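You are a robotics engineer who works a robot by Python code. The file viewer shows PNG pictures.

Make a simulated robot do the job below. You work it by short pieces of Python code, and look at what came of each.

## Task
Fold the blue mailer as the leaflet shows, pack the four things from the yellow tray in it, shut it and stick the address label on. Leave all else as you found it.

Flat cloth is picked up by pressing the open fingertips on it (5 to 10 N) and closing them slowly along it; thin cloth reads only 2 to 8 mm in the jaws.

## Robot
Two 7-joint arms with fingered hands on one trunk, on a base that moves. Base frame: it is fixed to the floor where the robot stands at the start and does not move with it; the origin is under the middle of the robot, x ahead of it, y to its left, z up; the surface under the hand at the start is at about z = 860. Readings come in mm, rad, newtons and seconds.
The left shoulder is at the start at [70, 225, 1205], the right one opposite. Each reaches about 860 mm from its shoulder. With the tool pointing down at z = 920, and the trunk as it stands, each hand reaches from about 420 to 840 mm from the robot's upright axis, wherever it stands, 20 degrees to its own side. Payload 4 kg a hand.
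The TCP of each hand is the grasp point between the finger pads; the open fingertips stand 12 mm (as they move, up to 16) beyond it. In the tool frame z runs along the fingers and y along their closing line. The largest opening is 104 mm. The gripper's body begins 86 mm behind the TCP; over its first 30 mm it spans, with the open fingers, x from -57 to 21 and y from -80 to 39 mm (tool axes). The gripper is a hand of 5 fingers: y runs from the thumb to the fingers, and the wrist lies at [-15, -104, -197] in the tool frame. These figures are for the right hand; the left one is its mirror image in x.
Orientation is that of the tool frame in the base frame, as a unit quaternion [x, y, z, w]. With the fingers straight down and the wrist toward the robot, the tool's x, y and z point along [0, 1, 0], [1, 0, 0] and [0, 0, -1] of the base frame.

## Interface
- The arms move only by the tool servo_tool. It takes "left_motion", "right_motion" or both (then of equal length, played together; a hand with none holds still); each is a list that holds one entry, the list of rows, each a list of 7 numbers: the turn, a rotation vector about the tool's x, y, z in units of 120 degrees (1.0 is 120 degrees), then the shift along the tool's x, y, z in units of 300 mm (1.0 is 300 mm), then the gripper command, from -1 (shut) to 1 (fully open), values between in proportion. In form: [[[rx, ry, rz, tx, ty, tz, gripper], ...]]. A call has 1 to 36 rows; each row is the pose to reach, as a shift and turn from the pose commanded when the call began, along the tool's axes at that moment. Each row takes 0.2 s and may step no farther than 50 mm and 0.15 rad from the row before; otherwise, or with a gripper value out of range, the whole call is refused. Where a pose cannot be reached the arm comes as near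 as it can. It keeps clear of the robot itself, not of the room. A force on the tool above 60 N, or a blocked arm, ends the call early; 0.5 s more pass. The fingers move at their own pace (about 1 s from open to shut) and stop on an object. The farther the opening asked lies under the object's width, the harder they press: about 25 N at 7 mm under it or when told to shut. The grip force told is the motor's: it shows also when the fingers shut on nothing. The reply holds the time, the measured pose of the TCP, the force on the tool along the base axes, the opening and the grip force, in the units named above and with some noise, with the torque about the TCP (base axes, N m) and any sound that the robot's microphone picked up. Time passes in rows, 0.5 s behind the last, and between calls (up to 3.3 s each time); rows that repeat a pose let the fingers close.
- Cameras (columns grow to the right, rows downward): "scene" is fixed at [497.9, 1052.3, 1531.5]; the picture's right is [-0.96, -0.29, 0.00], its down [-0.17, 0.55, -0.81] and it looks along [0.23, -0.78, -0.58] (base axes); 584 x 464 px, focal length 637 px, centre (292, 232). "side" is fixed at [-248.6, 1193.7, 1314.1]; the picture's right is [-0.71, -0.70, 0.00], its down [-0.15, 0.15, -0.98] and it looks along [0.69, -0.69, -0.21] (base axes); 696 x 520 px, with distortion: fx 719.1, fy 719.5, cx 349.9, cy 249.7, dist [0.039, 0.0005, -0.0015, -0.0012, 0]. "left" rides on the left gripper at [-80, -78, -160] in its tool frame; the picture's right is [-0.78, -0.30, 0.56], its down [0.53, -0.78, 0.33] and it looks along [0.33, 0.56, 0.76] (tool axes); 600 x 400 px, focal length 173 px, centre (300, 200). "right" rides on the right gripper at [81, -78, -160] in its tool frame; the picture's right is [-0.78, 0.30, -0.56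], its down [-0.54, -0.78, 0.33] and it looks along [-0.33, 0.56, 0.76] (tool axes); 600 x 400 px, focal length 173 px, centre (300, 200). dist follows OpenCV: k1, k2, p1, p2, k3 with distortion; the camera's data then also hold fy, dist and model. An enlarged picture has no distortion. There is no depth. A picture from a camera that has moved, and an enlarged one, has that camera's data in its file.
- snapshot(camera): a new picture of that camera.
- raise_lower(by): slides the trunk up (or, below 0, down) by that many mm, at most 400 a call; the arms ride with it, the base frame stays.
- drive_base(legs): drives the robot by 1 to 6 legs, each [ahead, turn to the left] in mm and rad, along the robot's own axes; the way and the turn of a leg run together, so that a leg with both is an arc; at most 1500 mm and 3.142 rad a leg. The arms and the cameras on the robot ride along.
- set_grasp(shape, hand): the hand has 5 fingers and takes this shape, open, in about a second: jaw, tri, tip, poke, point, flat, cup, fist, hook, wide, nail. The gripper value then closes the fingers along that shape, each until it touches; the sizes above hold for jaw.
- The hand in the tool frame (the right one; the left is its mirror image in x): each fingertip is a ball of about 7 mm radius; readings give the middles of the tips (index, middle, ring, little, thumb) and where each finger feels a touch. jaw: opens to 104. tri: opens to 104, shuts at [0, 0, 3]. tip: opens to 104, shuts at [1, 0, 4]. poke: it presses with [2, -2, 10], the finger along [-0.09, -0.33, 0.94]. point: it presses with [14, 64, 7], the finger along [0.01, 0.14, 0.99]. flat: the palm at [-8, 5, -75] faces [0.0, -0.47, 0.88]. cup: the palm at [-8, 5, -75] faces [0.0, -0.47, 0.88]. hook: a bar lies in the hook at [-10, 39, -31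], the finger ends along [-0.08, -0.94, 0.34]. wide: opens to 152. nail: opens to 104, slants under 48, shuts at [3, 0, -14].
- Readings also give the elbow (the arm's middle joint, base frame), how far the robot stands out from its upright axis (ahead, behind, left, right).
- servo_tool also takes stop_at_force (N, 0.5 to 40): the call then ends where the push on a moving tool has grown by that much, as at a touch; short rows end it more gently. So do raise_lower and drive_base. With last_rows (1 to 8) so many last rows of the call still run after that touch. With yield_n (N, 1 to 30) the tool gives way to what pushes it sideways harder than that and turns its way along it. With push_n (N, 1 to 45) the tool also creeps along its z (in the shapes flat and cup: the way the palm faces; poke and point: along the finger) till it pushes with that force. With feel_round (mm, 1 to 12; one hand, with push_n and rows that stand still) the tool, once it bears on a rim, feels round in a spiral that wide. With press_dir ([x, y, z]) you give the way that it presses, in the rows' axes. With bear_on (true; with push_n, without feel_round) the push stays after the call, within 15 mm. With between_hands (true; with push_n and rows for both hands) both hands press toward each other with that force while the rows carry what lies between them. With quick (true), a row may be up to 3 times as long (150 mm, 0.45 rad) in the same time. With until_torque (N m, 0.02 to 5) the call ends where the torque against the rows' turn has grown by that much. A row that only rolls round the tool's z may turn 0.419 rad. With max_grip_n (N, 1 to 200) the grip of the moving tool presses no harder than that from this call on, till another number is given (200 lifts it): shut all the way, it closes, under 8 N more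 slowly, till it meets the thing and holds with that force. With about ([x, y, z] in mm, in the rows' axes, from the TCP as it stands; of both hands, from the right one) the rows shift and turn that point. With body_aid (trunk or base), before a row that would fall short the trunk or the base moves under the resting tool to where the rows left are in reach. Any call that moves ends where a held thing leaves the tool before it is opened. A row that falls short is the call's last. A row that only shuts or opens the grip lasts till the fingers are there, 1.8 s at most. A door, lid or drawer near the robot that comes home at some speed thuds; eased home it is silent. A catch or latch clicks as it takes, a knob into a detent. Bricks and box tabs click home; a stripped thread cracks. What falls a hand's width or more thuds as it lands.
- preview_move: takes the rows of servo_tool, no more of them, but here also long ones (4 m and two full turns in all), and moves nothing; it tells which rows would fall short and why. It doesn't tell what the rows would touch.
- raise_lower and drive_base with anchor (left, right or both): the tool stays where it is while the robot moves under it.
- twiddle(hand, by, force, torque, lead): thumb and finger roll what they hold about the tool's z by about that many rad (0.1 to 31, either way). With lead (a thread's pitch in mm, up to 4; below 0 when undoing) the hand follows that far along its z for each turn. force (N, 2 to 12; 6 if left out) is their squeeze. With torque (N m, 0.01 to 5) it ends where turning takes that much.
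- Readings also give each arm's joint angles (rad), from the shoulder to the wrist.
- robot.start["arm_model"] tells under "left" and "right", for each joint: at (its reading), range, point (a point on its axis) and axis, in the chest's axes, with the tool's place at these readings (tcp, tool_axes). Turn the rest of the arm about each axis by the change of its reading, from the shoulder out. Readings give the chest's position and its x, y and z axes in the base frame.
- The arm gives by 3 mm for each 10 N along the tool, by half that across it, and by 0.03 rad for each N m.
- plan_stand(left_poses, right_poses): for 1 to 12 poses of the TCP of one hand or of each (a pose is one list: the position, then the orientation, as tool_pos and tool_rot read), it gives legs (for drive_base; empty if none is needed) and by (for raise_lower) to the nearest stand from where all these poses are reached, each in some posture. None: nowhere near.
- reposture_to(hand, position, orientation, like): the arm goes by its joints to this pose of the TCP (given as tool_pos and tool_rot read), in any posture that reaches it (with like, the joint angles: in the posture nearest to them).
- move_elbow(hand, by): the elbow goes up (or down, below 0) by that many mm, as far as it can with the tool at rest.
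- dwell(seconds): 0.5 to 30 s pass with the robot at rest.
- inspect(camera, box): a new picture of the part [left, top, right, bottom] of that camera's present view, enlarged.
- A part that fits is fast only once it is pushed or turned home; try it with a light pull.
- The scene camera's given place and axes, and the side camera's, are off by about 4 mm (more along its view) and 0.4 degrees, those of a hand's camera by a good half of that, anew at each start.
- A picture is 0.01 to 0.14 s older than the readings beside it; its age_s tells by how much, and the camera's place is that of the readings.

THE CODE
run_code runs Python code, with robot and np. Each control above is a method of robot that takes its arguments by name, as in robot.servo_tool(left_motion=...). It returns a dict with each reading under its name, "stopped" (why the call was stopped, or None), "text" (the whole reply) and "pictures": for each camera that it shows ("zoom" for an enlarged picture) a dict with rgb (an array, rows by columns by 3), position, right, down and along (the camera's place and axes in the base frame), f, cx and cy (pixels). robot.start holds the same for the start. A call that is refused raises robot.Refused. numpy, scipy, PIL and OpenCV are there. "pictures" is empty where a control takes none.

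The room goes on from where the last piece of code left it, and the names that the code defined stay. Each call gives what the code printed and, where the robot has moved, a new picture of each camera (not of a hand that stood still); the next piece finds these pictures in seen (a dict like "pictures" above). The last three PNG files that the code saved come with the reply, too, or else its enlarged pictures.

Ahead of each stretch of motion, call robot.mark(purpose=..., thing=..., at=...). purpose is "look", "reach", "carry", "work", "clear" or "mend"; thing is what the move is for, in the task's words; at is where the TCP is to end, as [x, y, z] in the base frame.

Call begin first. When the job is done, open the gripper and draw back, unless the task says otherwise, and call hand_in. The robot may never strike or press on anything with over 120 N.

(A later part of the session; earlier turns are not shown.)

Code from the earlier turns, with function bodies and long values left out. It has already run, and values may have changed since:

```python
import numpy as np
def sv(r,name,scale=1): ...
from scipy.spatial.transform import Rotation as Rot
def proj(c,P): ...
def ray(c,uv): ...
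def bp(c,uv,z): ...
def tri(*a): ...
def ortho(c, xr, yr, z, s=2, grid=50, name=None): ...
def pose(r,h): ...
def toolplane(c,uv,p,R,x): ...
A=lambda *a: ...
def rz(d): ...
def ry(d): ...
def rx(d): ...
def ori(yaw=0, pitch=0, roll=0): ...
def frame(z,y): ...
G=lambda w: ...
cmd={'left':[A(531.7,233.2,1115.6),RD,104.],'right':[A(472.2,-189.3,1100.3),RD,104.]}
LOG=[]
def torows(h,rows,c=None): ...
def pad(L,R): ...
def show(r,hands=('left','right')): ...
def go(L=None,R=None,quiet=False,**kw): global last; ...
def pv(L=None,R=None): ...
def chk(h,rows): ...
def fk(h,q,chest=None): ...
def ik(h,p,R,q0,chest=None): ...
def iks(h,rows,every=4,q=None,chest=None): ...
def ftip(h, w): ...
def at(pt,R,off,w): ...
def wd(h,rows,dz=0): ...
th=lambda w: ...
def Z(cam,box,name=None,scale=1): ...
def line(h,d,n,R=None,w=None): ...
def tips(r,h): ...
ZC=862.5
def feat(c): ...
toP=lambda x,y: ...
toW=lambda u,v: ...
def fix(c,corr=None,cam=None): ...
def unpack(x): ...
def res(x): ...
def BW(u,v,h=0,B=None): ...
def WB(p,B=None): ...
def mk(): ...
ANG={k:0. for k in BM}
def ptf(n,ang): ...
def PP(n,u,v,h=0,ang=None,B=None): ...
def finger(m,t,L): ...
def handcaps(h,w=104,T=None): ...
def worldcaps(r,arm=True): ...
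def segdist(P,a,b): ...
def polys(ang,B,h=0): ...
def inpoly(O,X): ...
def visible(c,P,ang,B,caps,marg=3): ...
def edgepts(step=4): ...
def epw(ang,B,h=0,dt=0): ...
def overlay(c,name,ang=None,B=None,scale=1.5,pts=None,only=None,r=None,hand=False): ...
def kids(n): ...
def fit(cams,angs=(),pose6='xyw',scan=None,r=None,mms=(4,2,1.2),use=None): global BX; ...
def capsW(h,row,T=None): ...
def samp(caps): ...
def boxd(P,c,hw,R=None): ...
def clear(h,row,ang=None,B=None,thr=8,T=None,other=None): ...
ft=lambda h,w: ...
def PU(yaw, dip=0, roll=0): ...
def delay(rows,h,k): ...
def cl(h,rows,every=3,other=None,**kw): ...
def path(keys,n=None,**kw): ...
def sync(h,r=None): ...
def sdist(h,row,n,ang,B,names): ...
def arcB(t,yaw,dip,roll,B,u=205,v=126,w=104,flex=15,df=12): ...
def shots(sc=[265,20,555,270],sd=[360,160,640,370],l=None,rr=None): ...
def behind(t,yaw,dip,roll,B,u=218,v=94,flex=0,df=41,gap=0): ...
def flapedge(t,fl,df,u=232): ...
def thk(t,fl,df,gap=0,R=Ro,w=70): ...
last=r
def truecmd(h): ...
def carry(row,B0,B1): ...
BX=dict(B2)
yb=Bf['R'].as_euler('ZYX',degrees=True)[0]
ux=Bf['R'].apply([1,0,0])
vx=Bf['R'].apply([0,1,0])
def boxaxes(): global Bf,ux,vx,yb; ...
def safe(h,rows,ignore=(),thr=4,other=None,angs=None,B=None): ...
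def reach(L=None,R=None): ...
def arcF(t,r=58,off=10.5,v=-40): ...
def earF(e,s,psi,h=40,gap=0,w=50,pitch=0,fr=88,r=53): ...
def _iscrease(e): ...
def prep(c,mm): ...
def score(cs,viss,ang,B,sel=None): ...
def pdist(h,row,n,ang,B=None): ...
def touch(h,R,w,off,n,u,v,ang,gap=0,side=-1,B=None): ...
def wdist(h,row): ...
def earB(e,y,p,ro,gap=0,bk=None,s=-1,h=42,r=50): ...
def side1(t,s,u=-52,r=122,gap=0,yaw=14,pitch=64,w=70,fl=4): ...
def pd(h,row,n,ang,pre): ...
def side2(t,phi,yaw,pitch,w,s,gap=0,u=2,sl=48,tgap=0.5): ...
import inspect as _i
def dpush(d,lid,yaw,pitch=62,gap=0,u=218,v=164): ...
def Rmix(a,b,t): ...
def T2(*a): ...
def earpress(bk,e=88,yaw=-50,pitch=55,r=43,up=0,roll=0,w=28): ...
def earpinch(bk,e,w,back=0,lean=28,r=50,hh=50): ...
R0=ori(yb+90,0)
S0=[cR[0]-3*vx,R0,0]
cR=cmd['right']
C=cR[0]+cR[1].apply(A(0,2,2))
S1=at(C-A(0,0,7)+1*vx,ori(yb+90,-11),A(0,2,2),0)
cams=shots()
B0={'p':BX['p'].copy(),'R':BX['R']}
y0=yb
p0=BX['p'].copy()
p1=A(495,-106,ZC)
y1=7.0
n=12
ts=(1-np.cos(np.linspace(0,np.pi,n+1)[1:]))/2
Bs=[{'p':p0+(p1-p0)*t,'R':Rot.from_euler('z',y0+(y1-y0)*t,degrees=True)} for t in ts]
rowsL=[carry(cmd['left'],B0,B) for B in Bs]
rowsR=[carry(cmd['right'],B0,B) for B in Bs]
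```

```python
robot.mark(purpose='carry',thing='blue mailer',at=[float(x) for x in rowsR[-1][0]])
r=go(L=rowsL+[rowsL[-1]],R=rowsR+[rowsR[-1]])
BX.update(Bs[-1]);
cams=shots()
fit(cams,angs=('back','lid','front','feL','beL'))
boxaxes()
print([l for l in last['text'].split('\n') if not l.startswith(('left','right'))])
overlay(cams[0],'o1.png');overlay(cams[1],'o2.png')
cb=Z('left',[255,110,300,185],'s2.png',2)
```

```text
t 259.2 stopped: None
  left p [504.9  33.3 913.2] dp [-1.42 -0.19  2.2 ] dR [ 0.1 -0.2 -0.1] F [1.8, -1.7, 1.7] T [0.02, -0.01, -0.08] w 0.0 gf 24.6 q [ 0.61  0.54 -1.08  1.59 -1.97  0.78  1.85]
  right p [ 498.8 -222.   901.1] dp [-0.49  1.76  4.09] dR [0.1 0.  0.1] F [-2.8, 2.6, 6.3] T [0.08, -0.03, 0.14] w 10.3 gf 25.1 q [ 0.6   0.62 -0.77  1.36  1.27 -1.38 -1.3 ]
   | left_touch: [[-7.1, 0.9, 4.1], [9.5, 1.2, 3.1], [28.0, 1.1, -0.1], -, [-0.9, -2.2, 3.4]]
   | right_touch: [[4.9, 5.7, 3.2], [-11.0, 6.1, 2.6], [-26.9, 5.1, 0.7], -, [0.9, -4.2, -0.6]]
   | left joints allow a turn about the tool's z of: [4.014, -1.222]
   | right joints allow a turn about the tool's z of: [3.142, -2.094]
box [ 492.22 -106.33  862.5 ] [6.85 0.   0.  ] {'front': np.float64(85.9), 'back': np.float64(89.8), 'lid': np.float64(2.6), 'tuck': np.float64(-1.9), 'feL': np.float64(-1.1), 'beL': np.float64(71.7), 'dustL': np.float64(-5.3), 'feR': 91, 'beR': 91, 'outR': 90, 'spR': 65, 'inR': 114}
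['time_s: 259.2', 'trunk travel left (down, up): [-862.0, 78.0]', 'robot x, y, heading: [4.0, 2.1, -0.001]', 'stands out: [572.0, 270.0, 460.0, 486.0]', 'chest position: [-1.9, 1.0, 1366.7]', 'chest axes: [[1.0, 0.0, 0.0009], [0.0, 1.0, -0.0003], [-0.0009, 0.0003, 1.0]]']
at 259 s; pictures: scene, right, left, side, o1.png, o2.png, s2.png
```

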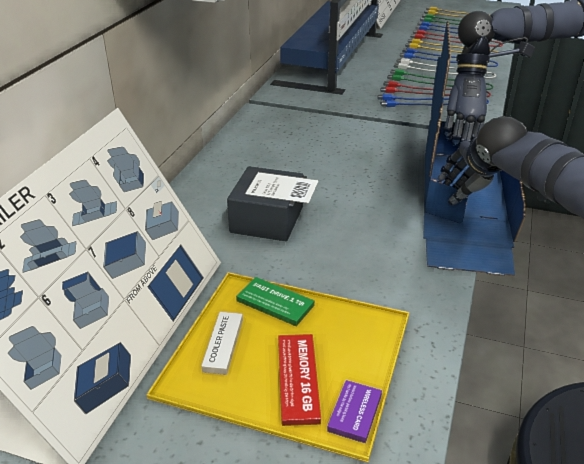

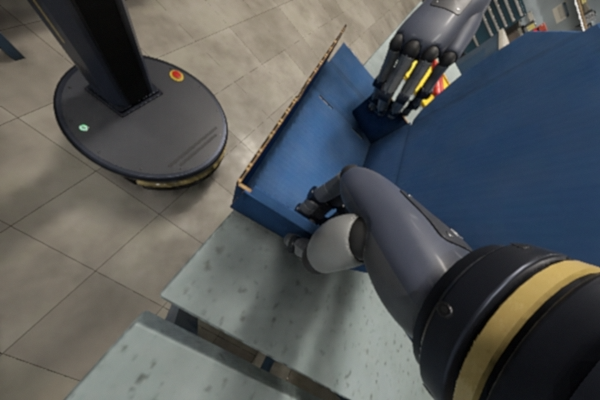

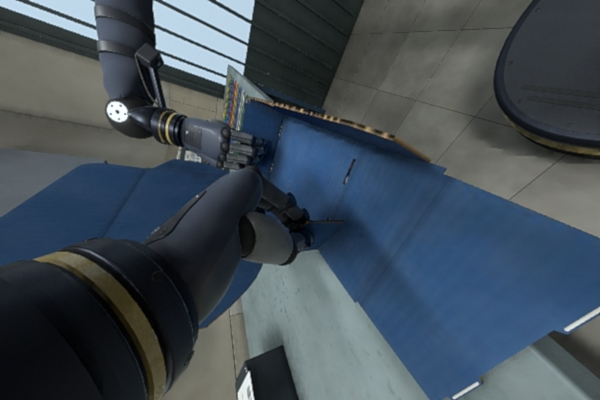

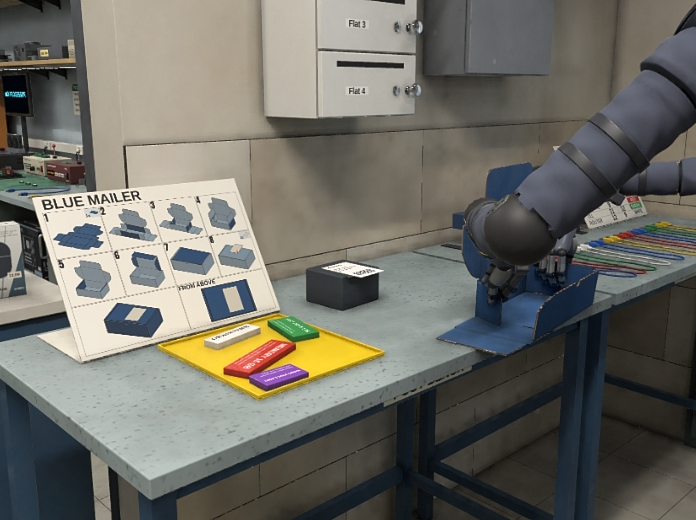

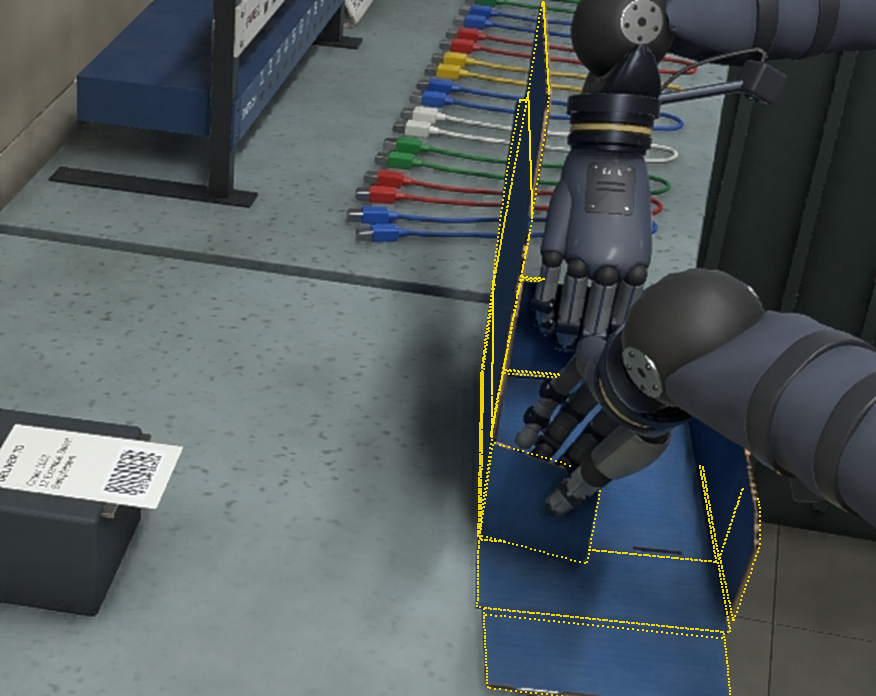

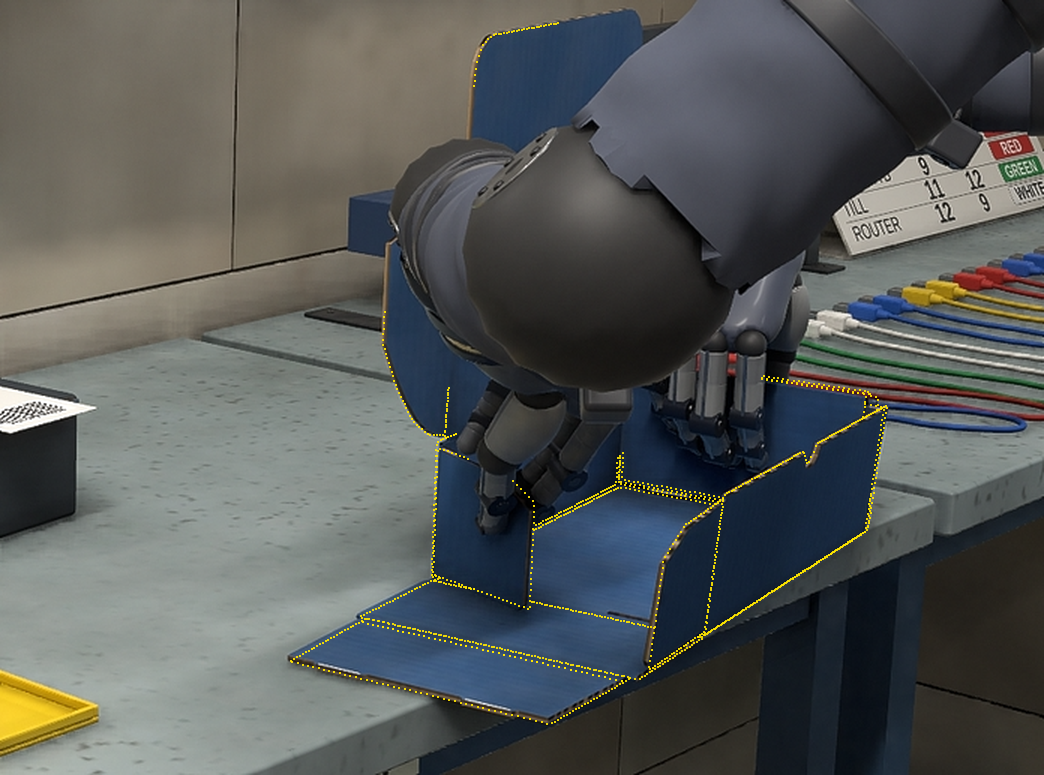

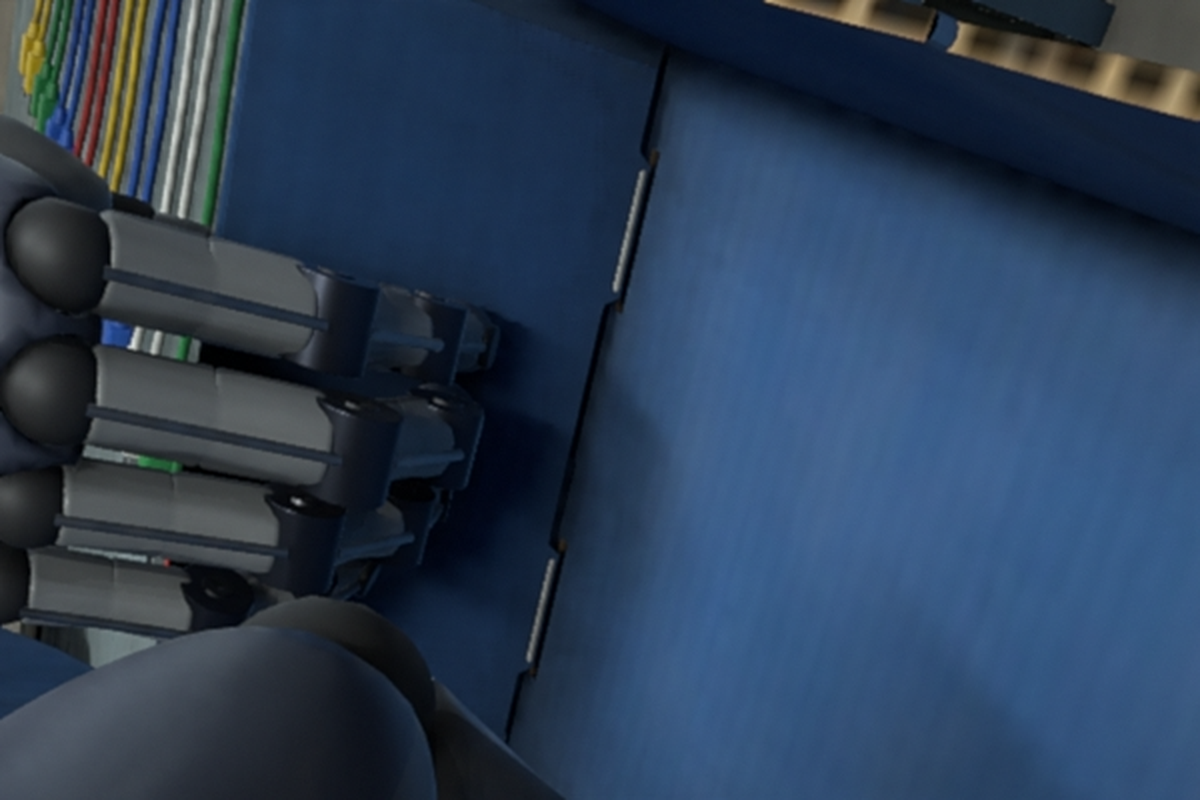

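```python
Rpose=list(pose(last,'right'))+[10]
print(WB(Rpose[0]),[WB(t).round(1) for t in tips(last,'right')],WB(cmd['left'][0]))
R_ear=cmd['left'][1]
def earthumb(e,dy=0,w=50,gap=0,r=52,hh=50):
    an=dict(ANG,beL=e,back=89.5)
    R=Rot.from_euler('z',dy,degrees=True)*R_ear
    o=touch('left',R,w,th(w),'beL',77+hh,118+r,an,gap=gap,side=-1)
    return o[0],an,o[1:]
def touch_th(e,dy=0,w=50,r=52,hh=50,gap=0):
    an=dict(ANG,beL=e,back=89.5)
    R=Rot.from_euler('z',dy,degrees=True)*R_ear
    return at(PP('beL',77+hh,118+r,-10.8-gap,an),R,th(w),w),an
for e,dy in [(72,0),(90,3),(110,8),(132,14)]:
    row,an=touch_th(e,dy)
    print(e,WB(row[0]),clear('left',row,ang=an,thr=16,other=Rpose))
def corner(yaw=-25,pitch=30,w=40,du=0,up=0,ui=-54):
    R=ori(yb+yaw,pitch)
    idx=A(-6,7+w/2,4)
    return at(BW(ui+du,-113.5,82+7.3+up),R,idx,w)
an=dict(ANG,front=83)
for yaw,pitch,w in [(-25,30,40),(-35,30,44),(-45,28,52),(-30,35,44)]:
    row=corner(yaw,pitch,w)
    print(yaw,pitch,w,WB(row[0]),'thumb',WB(row[0]+row[1].apply(th(w))).round(1),clear('left',row,ang=an,thr=16,other=Rpose),round(wdist('left',row)))
```

```text
[  -7.26 -115.63   38.6 ] [array([ -12.1, -106.1,   34. ]), array([   4.1, -105.7,   35.2]), array([  20. , -106.1,   36.7]), array([  36.2, -102.8,   50. ]), array([  -8.7, -124.3,   40.2])] [ 30.66 137.14  48.5 ]
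72 [ 18.43 113.94  52.61] {'beL': ('th3', 0.1)}
90 [14.15 97.77 52.66] {'beL': ('th3', 0.1)}
110 [16.34 78.47 52.66] {'beL': ('th3', 0.1)}
132 [26.41 58.62 52.61] {'beL': ('th3', 0.1)}
-25 30 40 [-74.47 -97.33  79.26] thumb [-95.3 -87.6  63.1] {'front': ('th3', -0.4), 'feR': ('idx3', 6.7), 'outR': ('idx3', 4.8), 'spR': ('idx3', -2.4), 'inR': ('idx3', 0.1), 'hand': ('ring2', 'palm', 0.6)} 512
-35 30 44 [-72.77 -93.03  78.26] thumb [-93.  -78.8  61.1] {'front': ('th3', -2.4), 'feR': ('idx3', 6.7), 'outR': ('idx3', 4.9), 'spR': ('idx3', -2.4), 'inR': ('idx3', 0.2), 'hand': ('lit2', 'palm', -6.9)} 496
-45 28 52 [-71.69 -87.33  77.34] thumb [-92.1 -66.9  59.2] {'front': ('th3', -3.0), 'feR': ('idx3', 6.8), 'outR': ('idx3', 5.0), 'spR': ('idx3', -2.3), 'inR': ('idx3', 0.2), 'hand': ('lit2', 'palm', -13.6)} 484
-30 35 44 [-73.56 -95.28  75.94] thumb [-93.6 -83.7  56.7] {'front': ('th3', -1.3), 'feR': ('idx3', 6.7), 'outR': ('idx3', 4.9), 'spR': ('idx3', -2.4), 'inR': ('idx3', 0.1), 'hand': ('lit2', 'palm', -0.4)} 510
at 259 s; pictures: none, as the robot has not moved
```

```python
for ui in (-58,-63):
  for yaw,pitch,w in [(-15,35,30),(-5,35,28),(-15,42,28),(-5,42,26),(5,40,26)]:
    row=corner(yaw,pitch,w,ui=ui)
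    print(ui,yaw,pitch,w,'thumb',WB(row[0]+row[1].apply(th(w))).round(1),{k:v for k,v in clear('left',row,ang=an,thr=25,other=Rpose).items() if k in('hand','front')},round(wdist('left',row)))
```

```text
-58 -15 35 30 thumb [-92.9 -97.9  64.7] {'front': ('th3', -3.0), 'hand': ('ring2', 'palm', 9.5)} 540
-58 -5 35 28 thumb [ -93.4 -104.4   65.9] {'front': ('th3', -2.6), 'hand': ('ring2', 'palm', 14.3)} 567
-58 -15 42 28 thumb [-88.3 -99.2  61.6] {'front': ('th3', -7.2), 'hand': ('ring2', 'palm', 11.4)} 553
-58 -5 42 26 thumb [ -88.8 -104.8   63. ] {'front': ('th3', -7.0), 'hand': ('ring2', 'palm', 16.6)} 580
-58 5 40 26 thumb [ -90.8 -110.3   64.1] {'front': ('th3', -5.2), 'hand': ('ring2', 'palm', 21.5)} 607
-63 -15 35 30 thumb [-97.9 -97.9  64.7] {'front': ('th3', 1.9), 'hand': ('ring2', 'palm', 14.2)} 539
-63 -5 35 28 thumb [ -98.4 -104.4   65.9] {'front': ('th3', 2.3), 'hand': ('ring2', 'palm', 19.1)} 566
-63 -15 42 28 thumb [-93.3 -99.2  61.6] {'front': ('th3', -2.3), 'hand': ('ring2', 'palm', 16.2)} 552
-63 -5 42 26 thumb [ -93.8 -104.8   63. ] {'front': ('th3', -2.1), 'hand': ('ring2', 'palm', 21.5)} 580
-63 5 40 26 thumb [ -95.8 -110.3   64.1] {'front': ('th3', -0.3), 'hand': ('ring2', 'palm', 26.4)} 606
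at 259 s; pictures: none, as the robot has not moved
```

```python
c0=cmd['left']
Ke=[touch_th(72,0,w=24,gap=1)[0]]+[touch_th(e,dy)[0] for e,dy in [(84,2),(98,5),(114,9),(131,14)]]
rows1=path([c0]+Ke,vl=11)
Kb=touch_th(100,10,gap=4)[0]
Kup=[BW(2,80,112),Rmix(Kb[1],ori(yb-14,36),0.12),48]
Kmid=[BW(-45,0,135),Rmix(Kb[1],ori(yb-14,36),0.6),44]
preC=corner(-14,36,42,ui=-66,up=9)
Kc=[preC[0]+A(0,0,22)-8*ux+14*vx,preC[1],42]
rows2=path([Ke[-1],Kb],n=3)+path([Kb,Kup,Kmid,Kc,preC],vl=24,va=0.115)
print(len(rows1),len(rows2))
an=dict(ANG,front=83,beL=92)
cl('left',rows2[2:],every=1,other=[Rpose],thr=14,ang=an)
print(WB(preC[0]+preC[1].apply(th(42))))
ok=reach(L=rows1) and reach(L=rows1+rows2)
print(ok)
```

```text
11 24
  left 0 {'beL': ('th3', -3.3)}
  left 1 {'beL': ('th3', -3.5)}
  left 2 {'beL': ('th3', -4.3)}
  left 3 {'beL': ('th3', 4.1)}
  left 13 {'hand': ('idx3', 'palm', 28.1)}
  left 14 {'hand': ('idx3', 'palm', 24.7)}
  left 15 {'hand': ('idx3', 'palm', 25.6)}
  left 16 {'hand': ('mid3', 'palm', 26.9)}
  left 17 {'hand': ('mid3', 'palm', 30.3)}
  left 18 {'hand': ('mid2', 'palm', 30.4)}
  left 19 {'hand': ('ring2', 'palm', 23.8)}
  left 20 {'spR': ('idx3', 9.1), 'inR': ('idx3', 11.6), 'hand': ('ring2', 'palm', 19.3)}
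  left 21 {'front': ('th3', 13.8), 'outR': ('idx3', 12.9), 'spR': ('idx3', 6.3), 'inR': ('idx3', 9.0), 'hand': ('ring2', 'palm', 18.2)}
[-110.15  -96.31   66.01]
left hand would fall short: row 22, 23, 24, 25, 26, 27, 28, 29, 30, 31, 32, 33, 34, 35 (row 22: joint 5 at its end (1 is at the shoulder); short by 4.0 mm and 0.035 rad; the last pose is in reach with the trunk moved by -350.0 mm; with body_aid the robot looks for a place from which the rows are in reach)
False
at 259 s; pictures: scene, side
```

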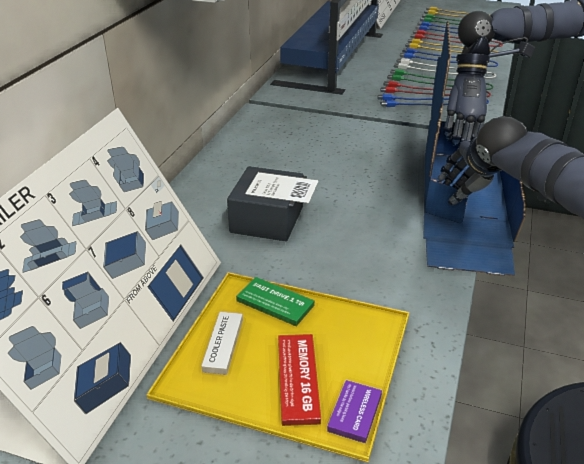

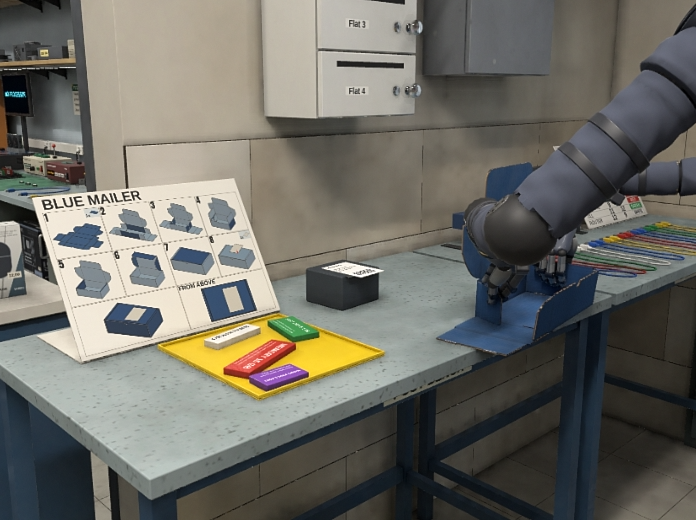

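```python
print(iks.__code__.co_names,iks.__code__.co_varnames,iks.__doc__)
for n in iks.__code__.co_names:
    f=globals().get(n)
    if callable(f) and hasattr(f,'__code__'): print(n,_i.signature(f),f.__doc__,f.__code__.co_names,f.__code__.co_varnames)
am=robot.start['arm_model']['left']
print({k:(v if k!='joints' else None) for k,v in am.items()} if isinstance(am,dict) else am)
iks('left',rows1+rows2,every=4)
```

```text
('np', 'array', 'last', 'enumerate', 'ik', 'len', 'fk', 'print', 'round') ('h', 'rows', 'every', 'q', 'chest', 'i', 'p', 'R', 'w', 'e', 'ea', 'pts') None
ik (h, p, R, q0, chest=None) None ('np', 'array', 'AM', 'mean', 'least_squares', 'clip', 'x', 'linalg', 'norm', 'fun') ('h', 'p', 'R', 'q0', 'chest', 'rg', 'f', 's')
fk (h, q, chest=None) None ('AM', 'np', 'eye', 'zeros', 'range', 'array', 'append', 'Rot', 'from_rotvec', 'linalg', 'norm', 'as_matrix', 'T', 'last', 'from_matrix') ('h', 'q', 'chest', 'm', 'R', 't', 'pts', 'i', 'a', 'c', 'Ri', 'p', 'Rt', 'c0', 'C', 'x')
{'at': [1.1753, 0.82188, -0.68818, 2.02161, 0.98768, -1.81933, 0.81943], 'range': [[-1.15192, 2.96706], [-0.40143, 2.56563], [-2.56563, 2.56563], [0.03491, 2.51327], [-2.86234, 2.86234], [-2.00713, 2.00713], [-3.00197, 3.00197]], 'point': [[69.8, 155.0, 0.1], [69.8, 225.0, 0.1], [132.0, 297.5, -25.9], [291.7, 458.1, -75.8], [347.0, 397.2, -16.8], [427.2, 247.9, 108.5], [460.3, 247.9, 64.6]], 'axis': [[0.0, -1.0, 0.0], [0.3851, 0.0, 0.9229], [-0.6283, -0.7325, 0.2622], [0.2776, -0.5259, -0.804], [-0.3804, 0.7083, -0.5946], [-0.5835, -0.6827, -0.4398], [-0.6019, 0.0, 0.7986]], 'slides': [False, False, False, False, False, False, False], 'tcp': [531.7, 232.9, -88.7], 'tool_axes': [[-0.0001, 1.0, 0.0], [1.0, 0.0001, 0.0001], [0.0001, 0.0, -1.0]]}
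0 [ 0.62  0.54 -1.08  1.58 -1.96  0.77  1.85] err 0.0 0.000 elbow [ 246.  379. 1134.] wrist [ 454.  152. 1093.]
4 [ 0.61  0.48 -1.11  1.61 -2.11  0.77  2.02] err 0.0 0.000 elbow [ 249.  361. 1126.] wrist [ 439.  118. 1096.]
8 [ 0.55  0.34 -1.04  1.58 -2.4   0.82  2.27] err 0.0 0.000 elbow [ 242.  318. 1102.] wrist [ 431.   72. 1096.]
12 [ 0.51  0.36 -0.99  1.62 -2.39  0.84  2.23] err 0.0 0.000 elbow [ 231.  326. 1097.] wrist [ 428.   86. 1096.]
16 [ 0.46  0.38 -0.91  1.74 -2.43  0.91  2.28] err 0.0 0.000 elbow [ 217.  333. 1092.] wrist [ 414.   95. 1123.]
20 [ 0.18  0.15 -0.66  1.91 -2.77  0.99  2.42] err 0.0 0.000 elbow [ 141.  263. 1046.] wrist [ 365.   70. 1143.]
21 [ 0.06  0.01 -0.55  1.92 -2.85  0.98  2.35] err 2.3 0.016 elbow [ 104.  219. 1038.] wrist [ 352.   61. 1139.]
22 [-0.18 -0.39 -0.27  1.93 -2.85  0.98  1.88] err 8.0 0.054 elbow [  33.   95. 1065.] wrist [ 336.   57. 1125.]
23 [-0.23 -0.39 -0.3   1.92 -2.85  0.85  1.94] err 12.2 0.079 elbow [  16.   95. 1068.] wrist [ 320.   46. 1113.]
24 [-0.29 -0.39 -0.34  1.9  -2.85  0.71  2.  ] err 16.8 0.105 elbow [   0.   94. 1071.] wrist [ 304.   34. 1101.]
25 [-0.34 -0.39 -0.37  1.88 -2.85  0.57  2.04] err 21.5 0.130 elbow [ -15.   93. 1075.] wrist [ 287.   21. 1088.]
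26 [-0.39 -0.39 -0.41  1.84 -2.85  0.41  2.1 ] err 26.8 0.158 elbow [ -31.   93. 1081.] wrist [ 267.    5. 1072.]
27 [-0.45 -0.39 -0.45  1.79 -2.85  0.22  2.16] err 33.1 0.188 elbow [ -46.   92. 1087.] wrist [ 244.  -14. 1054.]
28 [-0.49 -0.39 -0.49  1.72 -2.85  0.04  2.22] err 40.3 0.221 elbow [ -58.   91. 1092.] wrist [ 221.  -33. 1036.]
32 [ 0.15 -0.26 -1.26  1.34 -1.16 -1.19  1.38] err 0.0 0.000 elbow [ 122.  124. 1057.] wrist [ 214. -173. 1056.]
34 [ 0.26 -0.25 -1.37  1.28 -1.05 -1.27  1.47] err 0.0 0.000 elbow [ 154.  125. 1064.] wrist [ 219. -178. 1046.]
at 259 s; pictures: none, as the robot has not moved
```

```python
from scipy.optimize import least_squares
RG={h:np.array(robot.start['arm_model'][h]['range']) for h in ('left','right')}
def ikn(h,row,q0,wq=0.02):
    q0=np.array(q0,float); rg=RG[h]
    def f(q):
        o=fk(h,q); p,R=o[0],o[1]
        return np.r_[(p-row[0])/10,(R*row[1].inv()).as_rotvec()*30,(q-q0)*wq*10]
    s=least_squares(f,np.clip(q0,rg[:,0]+0.051,rg[:,1]-0.051),bounds=(rg[:,0]+0.05,rg[:,1]-0.05),max_nfev=40)
    o=fk(h,s.x)
    return s.x,float(np.linalg.norm(o[0]-row[0])),o[2]
o=fk('left',last['left_joint angles']);print(len(o),np.round(o[2]))
def Rh(yaw,pitch,roll): return ori(yb+yaw,pitch)*Rot.from_euler('z',roll,degrees=True)
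an=dict(ANG,front=83,beL=92)
qn=[0.45,0.0,-1.0,1.3,-1.0,-0.3,1.3]
res=[]
for yaw in (-65,-50,-35):
  for pitch in (25,40,55):
    for roll in (-40,-20,0,20,40):
        R=Rh(yaw,pitch,roll)
        row,nm,Q=touch('left',R,6,A(8,8,4),'front',-140,-104,an,gap=0,side=-1)
        r2=[row[0]+14*ux,R,6]
        c=clear('left',r2,ang=dict(an,front=95),thr=40,other=Rpose)
        q,e,pts=ikn('left',row,qn)
        print(yaw,pitch,roll,nm,Q.round(0),'hand',c.get('hand'),'q',q.round(2),round(e,1),'elb',np.round(pts[3]))
```

```text
3 [[  68.  156. 1367.]
 [  68.  226. 1367.]
 [ 117.  277. 1297.]
 [ 244.  381. 1134.]
 [ 317.  315. 1112.]
 [ 452.  154. 1094.]
 [ 464.  117. 1055.]]
-65 25 -40 lit2 [-157.  -70.  -11.] hand ('lit1', 'palm', 43.3) q [ 0.09 -0.14 -1.12  1.54 -0.63 -0.88  1.11] 0.0 elb [ 105.  162. 1044.]
-65 25 -20 lit3 [-157.  -79.   -9.] hand ('lit1', 'palm', 39.7) q [ 0.32  0.02 -1.32  1.58 -0.39 -0.78  1.  ] 0.0 elb [ 177.  214. 1055.]
-65 25 0 lit3 [-153.  -87.  -10.] hand ('lit1', 'palm', 43.3) q [ 0.63  0.12 -1.59  1.59 -0.2  -0.63  0.98] 0.0 elb [ 261.  244. 1099.]
-65 25 20 lit3 [-158.  -98.   -9.] hand ('lit1', 'palm', 50.4) q [ 0.98  0.09 -1.92  1.55 -0.17 -0.42  1.13] 0.0 elb [ 338.  238. 1177.]
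-65 25 40 ring3 [-148. -109.  -10.] hand ('palm', 'palm', 44.5) q [ 0.53  0.08 -1.21  1.44 -2.14  0.64  2.24] 0.0 elb [ 242.  233. 1086.]
-65 40 -40 lit2 [-155.  -64.  -11.] hand ('ring1', 'palm', 46.3) q [-0.02 -0.09 -1.05  1.49 -1.   -0.55  1.47] 0.0 elb [  71.  179. 1039.]
-65 40 -20 lit2 [-159.  -75.   -9.] hand ('lit1', 'palm', 45.2) q [ 0.13  0.04 -1.17  1.51 -0.9  -0.41  1.32] 0.0 elb [ 118.  221. 1040.]
-65 40 0 lit3 [-152.  -83.  -10.] hand ('lit1', 'palm', 45.0) q [ 0.35  0.15 -1.36  1.5  -0.82 -0.3   1.24] 0.0 elb [ 184.  254. 1058.]
-65 40 20 lit3 [-159.  -93.   -7.] hand ('lit1', 'palm', 49.7) q [ 0.59  0.19 -1.56  1.48 -0.82 -0.17  1.24] 0.0 elb [ 251.  269. 1095.]
-65 40 40 ring3 [-151. -107.  -10.] hand ('lit3', 'idx1', 47.3) q [ 0.78  0.18 -1.68  1.42 -1.    0.02  1.35] 0.0 elb [ 298.  266. 1133.]
-65 55 -40 lit2 [-154.  -55.  -12.] hand ('ring1', 'idx1', 49.6) q [ 0.16  0.02 -1.32  1.35 -1.52 -0.67  2.34] 0.0 elb [ 127.  212. 1042.]
-65 55 -20 lit2 [-154.  -70.  -11.] hand ('lit2', 'idx1', 50.7) q [ 0.33  0.09 -1.51  1.33 -1.63 -0.65  2.36] 0.0 elb [ 178.  237. 1055.]
-65 55 0 lit3 [-155.  -79.  -10.] hand ('lit1', 'palm', 49.2) q [-0.09 -0.1  -0.73  1.31 -0.89  0.38  0.72] 0.0 elb [  55.  179. 1040.]
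-65 55 20 lit3 [-159.  -87.   -7.] hand ('lit3', 'idx1', 49.0) q [ 0.09  0.02 -0.89  1.3  -0.95  0.42  0.71] 0.0 elb [ 111.  216. 1039.]
-65 55 40 ring3 [-153. -103.  -10.] hand ('lit3', 'idx1', 46.4) q [ 0.29  0.1  -1.05  1.28 -1.02  0.46  0.7 ] 0.0 elb [ 173.  240. 1054.]
-50 25 -40 ring2 [-155.  -82.  -11.] hand ('ring1', 'palm', 42.2) q [-0.04 -0.3  -1.03  1.42 -0.97 -0.97  1.3 ] 0.0 elb [  67.  111. 1057.]
-50 25 -20 ring2 [-154.  -91.  -12.] hand ('lit1', 'palm', 40.9) q [ 0.09 -0.14 -1.14  1.51 -0.73 -0.86  1.05] 0.0 elb [ 105.  161. 1045.]
-50 25 0 lit3 [-154.  -80.  -10.] hand ('lit1', 'palm', 40.7) q [ 0.33  0.01 -1.35  1.57 -0.45 -0.8   0.91] 0.0 elb [ 180.  211. 1056.]
-50 25 20 lit3 [-158.  -90.   -8.] hand ('lit1', 'palm', 47.3) q [ 0.65  0.1  -1.62  1.59 -0.2  -0.68  0.86] 0.0 elb [ 267.  238. 1103.]
-50 25 40 ring3 [-148. -105.  -10.] hand ('lit3', 'idx1', 45.3) q [ 1.06  0.05 -1.99  1.54 -0.08 -0.46  1.02] 0.0 elb [ 353.  223. 1200.]
-50 40 -40 ring2 [-153.  -79.  -12.] hand ('ring1', 'palm', 46.3) q [-0.04 -0.21 -1.09  1.37 -1.28 -0.81  1.75] 0.0 elb [  65.  141. 1047.]
-50 40 -20 ring2 [-155.  -87.  -11.] hand ('ring1', 'palm', 46.2) q [ 0.01 -0.09 -1.12  1.44 -1.22 -0.61  1.51] 0.0 elb [  81.  177. 1040.]
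-50 40 0 lit3 [-153.  -77.  -10.] hand ('lit1', 'palm', 45.9) q [ 0.13  0.02 -1.2   1.49 -1.04 -0.46  1.23] 0.0 elb [ 117.  214. 1040.]
-50 40 20 lit3 [-160.  -86.   -6.] hand ('lit2', 'palm', 47.0) q [ 0.39  0.13 -1.43  1.51 -0.8  -0.41  1.05] 0.0 elb [ 197.  250. 1063.]
-50 40 40 ring3 [-151. -103.  -10.] hand ('lit3', 'idx1', 46.0) q [ 0.72  0.16 -1.72  1.51 -0.63 -0.35  1.01] 0.0 elb [ 283.  260. 1118.]
-50 55 -40 ring2 [-151.  -76.  -12.] hand ('ring2', 'idx1', 50.1) q [ 0.11 -0.13 -1.31  1.22 -1.54 -0.94  2.32] 0.0 elb [ 109.  165. 1044.]
-50 55 -20 lit2 [-156.  -64.  -11.] hand ('lit2', 'idx1', 51.1) q [ 0.2  -0.03 -1.41  1.25 -1.61 -0.84  2.2 ] 0.0 elb [ 138.  196. 1045.]
-50 55 0 lit3 [-151.  -74.  -10.] hand ('lit2', 'idx1', 49.8) q [ 0.31  0.06 -1.5   1.29 -1.65 -0.72  2.07] 0.0 elb [ 172.  224. 1053.]
-50 55 20 lit3 [-160.  -81.   -6.] hand ('lit3', 'idx1', 46.8) q [ 0.44  0.12 -1.59  1.34 -1.68 -0.57  1.94] 0.0 elb [ 209.  247. 1069.]
-50 55 40 ring3 [-153. -100.  -10.] hand ('lit3', 'idx1', 47.0) q [ 0.1   0.03 -0.95  1.38 -1.14  0.23  0.66] 0.0 elb [ 113.  221. 1039.]
-35 25 -40 mid2 [-157.  -95.  -10.] hand ('mid1', 'palm', 43.4) q [ 0.17 -0.35 -1.26  1.24 -0.92 -1.34  1.68] 0.1 elb [ 126.   94. 1069.]
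-35 25 -20 ring2 [-155.  -86.  -11.] hand ('ring1', 'palm', 42.8) q [-0.03 -0.31 -1.06  1.38 -1.06 -0.97  1.24] 0.0 elb [  68.  109. 1058.]
-35 25 0 ring2 [-157.  -94.  -10.] hand ('lit1', 'palm', 41.3) q [ 0.1  -0.15 -1.17  1.49 -0.77 -0.89  0.96] 0.0 elb [ 109.  158. 1046.]
-35 25 20 lit3 [-159.  -84.   -8.] hand ('lit1', 'palm', 43.5) q [ 0.36 -0.01 -1.38  1.56 -0.44 -0.85  0.79] 0.0 elb [ 188.  204. 1059.]
-35 25 40 ring3 [-154. -106.  -10.] hand ('lit3', 'idx1', 43.9) q [ 0.71  0.07 -1.65  1.57 -0.12 -0.74  0.71] 0.0 elb [ 282.  228. 1115.]
-35 40 -40 mid2 [-154.  -94.  -11.] hand ('mid1', 'palm', 47.5) q [-0.   -0.35 -1.14  1.18 -1.39 -1.1   1.95] 0.0 elb [  76.   97. 1062.]
-35 40 -20 ring2 [-155.  -83.  -11.] hand ('ring1', 'palm', 47.7) q [ 0.01 -0.22 -1.18  1.29 -1.38 -0.92  1.7 ] 0.0 elb [  80.  136. 1049.]
-35 40 0 lit3 [-154.  -72.  -10.] hand ('lit1', 'palm', 47.0) q [ 0.05 -0.11 -1.18  1.39 -1.29 -0.7   1.39] 0.0 elb [  91.  170. 1042.]
-35 40 20 ring3 [-155.  -96.  -10.] hand ('lit2', 'palm', 43.3) q [ 0.18  0.   -1.26  1.47 -1.   -0.58  1.02] 0.0 elb [ 132.  207. 1043.]
-35 40 40 ring3 [-151.  -99.  -10.] hand ('lit3', 'idx1', 46.0) q [ 0.47  0.1  -1.52  1.53 -0.66 -0.58  0.81] 0.0 elb [ 220.  240. 1073.]
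-35 55 -40 mid2 [-154.  -92.  -11.] hand ('ring2', 'idx1', 50.3) q [ 0.1  -0.31 -1.31  0.99 -1.56 -1.21  2.37] 0.0 elb [ 104.  107. 1060.]
-35 55 -20 ring2 [-155.  -81.  -11.] hand ('ring2', 'idx1', 50.8) q [ 0.15 -0.19 -1.38  1.08 -1.61 -1.09  2.16] 0.0 elb [ 118.  143. 1051.]
-35 55 0 lit3 [-152.  -70.  -10.] hand ('lit2', 'idx1', 50.5) q [ 0.2  -0.08 -1.43  1.19 -1.63 -0.92  1.94] 0.0 elb [ 137.  179. 1047.]
-35 55 20 ring3 [-149.  -91.  -10.] hand ('lit3', 'idx1', 47.2) q [ 0.26  0.02 -1.44  1.29 -1.61 -0.71  1.68] 0.0 elb [ 157.  211. 1049.]
-35 55 40 ring3 [-153.  -97.  -10.] hand ('lit3', 'idx1', 48.6) q [ 0.29  0.09 -1.39  1.39 -1.5  -0.44  1.32] 0.0 elb [ 166.  235. 1051.]
at 259 s; pictures: none, as the robot has not moved
```

```python
IDXL=A(-6,10,4)
for yaw,pitch,roll in [(-30,45,55),(-25,45,60),(-35,40,45),(-35,30,35),(-45,30,30),(-30,35,45)]:
    R=Rh(yaw,pitch,roll)
    row,nm,Q=touch('left',R,6,IDXL,'front',-138,-104,an,gap=0,side=-1)
    q,e,pts=ikn('left',row,qn)
    T=[WB(row[0]+R.apply(A(*t))).round(0) for t in [(-6,10,4),(11,10,4),(27,11,0),(42,13,-12),(0,-11,3)]]
    print(yaw,pitch,roll,nm,Q.round(0),'q',q.round(2),round(e,1),'elb',np.round(pts[3]),[t.tolist() for t in T])
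    row=at(BW(-61,-114.5,89.5),R,IDXL,6)
    q,e,pts=ikn('left',row,qn)
    T=[WB(row[0]+R.apply(A(*t))).round(0) for t in [(-6,10,4),(11,10,4),(27,11,0),(42,13,-12),(0,-11,3)]]
    print('    spine',clear('left',row,ang=dict(an,front=90),thr=6,other=Rpose),'q',q.round(2),round(e,1),'elb',np.round(pts[3]),[t.tolist() for t in T])
```

```text
-30 45 55 ring3 [-157.  -97.   -9.] q [ 0.56  0.12 -1.62  1.55 -0.63 -0.6   0.68] 0.0 elb [ 244.  247. 1088.] [[-119.0, -104.0, 56.0], [-106.0, -100.0, 66.0], [-96.0, -97.0, 79.0], [-91.0, -91.0, 97.0], [-114.0, -83.0, 52.0]]
    spine {'outR': ('idx3', 4.4), 'spR': ('idx3', -2.4), 'inR': ('idx3', 0.4), 'hand': ('lit3', 'palm', 0.7)} q [ 0.76  0.11 -1.65  1.52 -0.47 -0.57  0.72] 0.0 elb [ 296.  241. 1127.] [[-61.0, -115.0, 90.0], [-48.0, -111.0, 99.0], [-37.0, -107.0, 112.0], [-33.0, -102.0, 130.0], [-56.0, -94.0, 85.0]]
-25 45 60 ring3 [-159.  -97.   -8.] q [ 0.57  0.1  -1.63  1.56 -0.57 -0.67  0.59] 0.0 elb [ 246.  239. 1088.] [[-117.0, -104.0, 56.0], [-104.0, -101.0, 67.0], [-95.0, -97.0, 80.0], [-91.0, -93.0, 98.0], [-113.0, -83.0, 53.0]]
    spine {'outR': ('idx3', 4.4), 'spR': ('idx3', -2.4), 'inR': ('idx3', 0.4), 'hand': ('lit3', 'palm', 2.3)} q [ 0.77  0.08 -1.66  1.53 -0.4  -0.65  0.62] 0.0 elb [ 296.  234. 1127.] [[-61.0, -115.0, 90.0], [-48.0, -111.0, 100.0], [-38.0, -108.0, 113.0], [-35.0, -103.0, 131.0], [-56.0, -93.0, 86.0]]
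-35 40 45 ring3 [-153.  -95.  -10.] q [ 0.56  0.13 -1.6   1.56 -0.58 -0.58  0.77] 0.0 elb [ 244.  249. 1088.] [[-123.0, -104.0, 56.0], [-108.0, -99.0, 64.0], [-97.0, -95.0, 74.0], [-90.0, -88.0, 91.0], [-119.0, -83.0, 50.0]]
    spine {'outR': ('idx3', 4.4), 'spR': ('idx3', -2.4), 'inR': ('idx3', 0.4), 'hand': ('lit3', 'palm', -3.4)} q [ 0.77  0.11 -1.64  1.52 -0.41 -0.55  0.82] 0.0 elb [ 297.  244. 1129.] [[-61.0, -115.0, 90.0], [-47.0, -110.0, 97.0], [-35.0, -105.0, 108.0], [-29.0, -98.0, 125.0], [-57.0, -94.0, 83.0]]
-35 30 35 ring3 [-155.  -96.  -10.] q [ 0.55  0.09 -1.55  1.59 -0.36 -0.73  0.76] 0.0 elb [ 242.  237. 1086.] [[-124.0, -104.0, 56.0], [-109.0, -97.0, 61.0], [-96.0, -91.0, 69.0], [-88.0, -84.0, 85.0], [-124.0, -83.0, 50.0]]
    spine {'outR': ('idx3', 4.4), 'spR': ('idx3', -2.4), 'inR': ('idx3', 0.4), 'hand': ('lit2', 'palm', -7.9)} q [ 0.76  0.08 -1.57  1.53 -0.17 -0.69  0.78] 0.0 elb [ 295.  232. 1127.] [[-61.0, -115.0, 90.0], [-46.0, -108.0, 94.0], [-33.0, -101.0, 103.0], [-25.0, -94.0, 118.0], [-61.0, -93.0, 83.0]]
-45 30 30 ring3 [-154.  -98.  -10.] q [ 0.67  0.13 -1.65  1.58 -0.32 -0.61  0.87] 0.0 elb [ 272.  249. 1107.] [[-125.0, -104.0, 56.0], [-110.0, -99.0, 60.0], [-96.0, -93.0, 68.0], [-86.0, -86.0, 83.0], [-124.0, -83.0, 49.0]]
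    spine {'outR': ('idx3', 4.4), 'spR': ('idx3', -2.4), 'inR': ('idx3', 0.4), 'hand': ('lit2', 'palm', -9.0)} q [ 0.89  0.11 -1.7   1.51 -0.15 -0.55  0.93] 0.0 elb [ 323.  242. 1157.] [[-61.0, -115.0, 90.0], [-45.0, -109.0, 94.0], [-32.0, -104.0, 102.0], [-22.0, -97.0, 117.0], [-60.0, -94.0, 83.0]]
-30 35 45 ring3 [-152.  -93.  -10.] q [ 0.55  0.1  -1.58  1.58 -0.44 -0.71  0.7 ] 0.0 elb [ 242.  238. 1086.] [[-123.0, -104.0, 56.0], [-108.0, -99.0, 63.0], [-96.0, -93.0, 73.0], [-89.0, -87.0, 90.0], [-121.0, -83.0, 51.0]]
    spine {'outR': ('idx3', 4.4), 'spR': ('idx3', -2.4), 'inR': ('idx3', 0.4), 'hand': ('lit3', 'palm', -4.2)} q [ 0.76  0.08 -1.6   1.53 -0.26 -0.67  0.73] 0.0 elb [ 295.  233. 1127.] [[-61.0, -115.0, 90.0], [-46.0, -109.0, 96.0], [-35.0, -104.0, 107.0], [-27.0, -97.0, 123.0], [-59.0, -93.0, 84.0]]
at 259 s; pictures: none, as the robot has not moved
```

```python
RC=Rh(-30,45,55)
RINGL=A(27,11,0)
def fpush(fr,gap=0):
    an=dict(ANG,front=fr)
    return at(PP('front',-77-67,-100,-3-7.3-gap,an),RC,RINGL,6)
preF=fpush(83,12)
print(clear('left',preF,ang=dict(ANG,front=83),thr=25,other=Rpose))
qa,_,_=ikn('left',Kup,[0.5,0.36,-0.99,1.62,-2.39,0.84,2.23]); qb,_,_=ikn('left',preF,[0.56,0.12,-1.62,1.55,-0.63,-0.6,0.68])
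print(qa.round(2),qb.round(2))
keys=[]
for t in (0.25,0.5,0.75):
    o=fk('left',qa+(qb-qa)*t); print(t,WB(o[0]).round(),np.degrees((o[1]*Kup[1].inv()).magnitude()).round(),np.degrees((o[1]*RC.inv()).magnitude()).round())
    keys.append(o[1])
print(WB(Kup[0]),WB(preF[0]))
```

```text
{'front': ('lit3', 8.2), 'feR': ('ring3', 20.9)}
[ 0.43  0.37 -0.88  1.84 -2.54  0.93  2.46] [ 0.52  0.1  -1.62  1.51 -0.7  -0.58  0.71]
0.25 [-82. -35. 136.] 29.0 23.0
0.5 [-122.  -97.  162.] 42.0 28.0
0.75 [-123. -118.  134.] 39.0 21.0
[  2.  80. 112.] [-127.94  -95.56   43.68]
at 259 s; pictures: none, as the robot has not moved
```

```python
Kb=touch_th(98,10,gap=4)[0]
Kup=[BW(0,92,112),Kb[1],44]
Ks=[[BW(-60,20,135),keys[0],25],[BW(-112,-50,135),keys[1],8],[BW(-135,-90,92),keys[2],6]]
rows2=path([Ke[-1],Kb],n=3)+path([Kb,Kup]+Ks+[preF],vl=24,va=0.11)
print(len(rows2))
an=dict(ANG,front=83,beL=92)
cl('left',rows2[2:],every=1,other=[Rpose],thr=14,ang=an)
print(reach(L=rows1+rows2))
iks('left',rows1+rows2,every=3)
```

```text
25
  left 0 {'beL': ('th3', -1.4)}
  left 1 {'beL': ('th3', -1.4)}
  left 2 {'beL': ('th3', -1.8)}
  left 3 {'beL': ('th3', 5.2)}
  left 20 {'front': ('lit3', 13.9)}
  left 21 {'front': ('lit3', 9.7)}
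  left 22 {'front': ('lit3', 8.2)}
True
0 [ 0.62  0.54 -1.08  1.58 -1.96  0.77  1.85] err 0.0 0.000 elbow [ 246.  379. 1134.] wrist [ 454.  152. 1093.]
3 [ 0.62  0.5  -1.11  1.61 -2.06  0.77  1.97] err 0.0 0.000 elbow [ 248.  368. 1129.] wrist [ 443.  128. 1096.]
6 [ 0.58  0.41 -1.09  1.61 -2.26  0.79  2.16] err 0.0 0.000 elbow [ 247.  343. 1114.] wrist [ 432.   94. 1096.]
9 [ 0.53  0.3  -1.01  1.57 -2.46  0.84  2.31] err 0.0 0.000 elbow [ 240.  308. 1097.] wrist [ 431.   63. 1096.]
12 [ 0.51  0.36 -0.99  1.62 -2.39  0.84  2.23] err 0.0 0.000 elbow [ 230.  327. 1097.] wrist [ 428.   87. 1096.]
15 [ 0.5   0.4  -0.96  1.68 -2.36  0.88  2.21] err 0.0 0.000 elbow [ 227.  338. 1100.] wrist [ 424.   98. 1110.]
18 [ 0.5   0.4  -0.92  1.84 -2.4   1.02  2.29] err 0.0 0.000 elbow [ 227.  341. 1101.] wrist [ 408.   95. 1157.]
21 [ 0.41  0.41 -0.88  1.85 -2.13  0.8   2.04] err 0.0 0.000 elbow [ 202.  343. 1088.] wrist [ 393.  103. 1136.]
24 [ 0.29  0.33 -0.88  1.76 -1.72  0.59  1.57] err 0.0 0.000 elbow [ 172.  320. 1067.] wrist [ 372.   82. 1083.]
27 [ 0.16  0.19 -0.89  1.68 -1.55  0.48  1.24] err 0.0 0.000 elbow [ 133.  273. 1046.] wrist [ 332.   35. 1045.]
30 [ 0.01  0.04 -0.91  1.53 -1.49  0.24  0.96] err 0.0 0.000 elbow [  83.  225. 1036.] wrist [274. -17. 996.]
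33 [-0.21 -0.21 -0.68  1.52 -2.43  0.36  1.46] err 0.0 0.000 elbow [  18.  144. 1050.] wrist [ 255.  -52. 1006.]
35 [-0.23 -0.26 -0.65  1.51 -2.63  0.39  1.56] err 0.0 0.000 elbow [  13.  128. 1056.] wrist [ 254.  -62. 1012.]
at 259 s; pictures: scene, side
```

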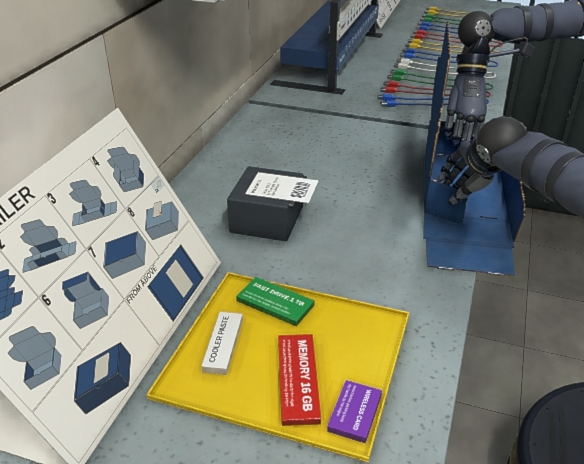

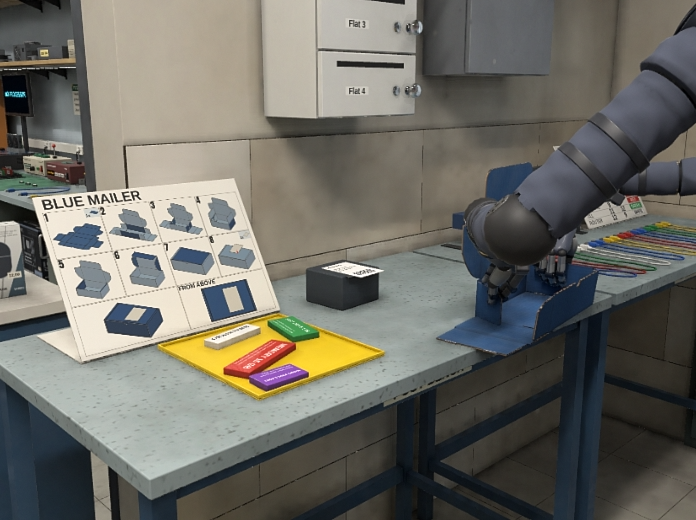

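```python
robot.mark(purpose='work',thing='left back ear of the blue mailer',at=[float(x) for x in Ke[-1][0]])
r=go(L=rows1)
cams=shots()
ANG['beL']=128
fit(cams,angs=('back','lid','beL'),scan={'beL':(100,145)})
overlay(cams[2],'o1.png');overlay(cams[3],'o2.png')
```

```text
t 262.4 stopped: None
  left p [508.9 -45.3 914.6] dp [-2.01 -1.06 -0.51] dR [ 0.2 -0.  -0.1] F [-1.0, 0.3, -0.2] T [0.0, -0.02, 0.02] w 50.4 gf 0.1 q [ 0.55  0.31 -1.04  1.57 -2.47  0.83  2.35]
  right p [ 499.5 -224.5  900.4] dp [ 0.21 -0.74  3.39] dR [-0.   0.1 -0.1] F [-2.3, 0.5, 6.9] T [0.09, -0.04, 0.06] w 10.2 gf 25.1 q [ 0.6   0.62 -0.76  1.36  1.27 -1.37 -1.3 ]
   | left_touch: [-, -, -, -, [3.9, -28.2, 5.8]]
   | right_touch: [[5.8, 5.9, 3.1], [-10.5, 5.5, 3.3], [-26.7, 4.3, -0.3], -, [1.1, -4.2, 0.1]]
   | left joints allow a turn about the tool's z of: [4.712, -0.349]
box [ 492.95 -107.19  862.5 ] [6.58 0.   0.  ] {'front': np.float64(85.9), 'back': np.float64(89.6), 'lid': np.float64(2.6), 'tuck': np.float64(-1.9), 'feL': np.float64(-1.1), 'beL': np.float64(127.6), 'dustL': np.float64(-5.3), 'feR': 91, 'beR': 91, 'outR': 90, 'spR': 65, 'inR': 114}
at 262 s; pictures: scene, left, side, o1.png, o2.png
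```

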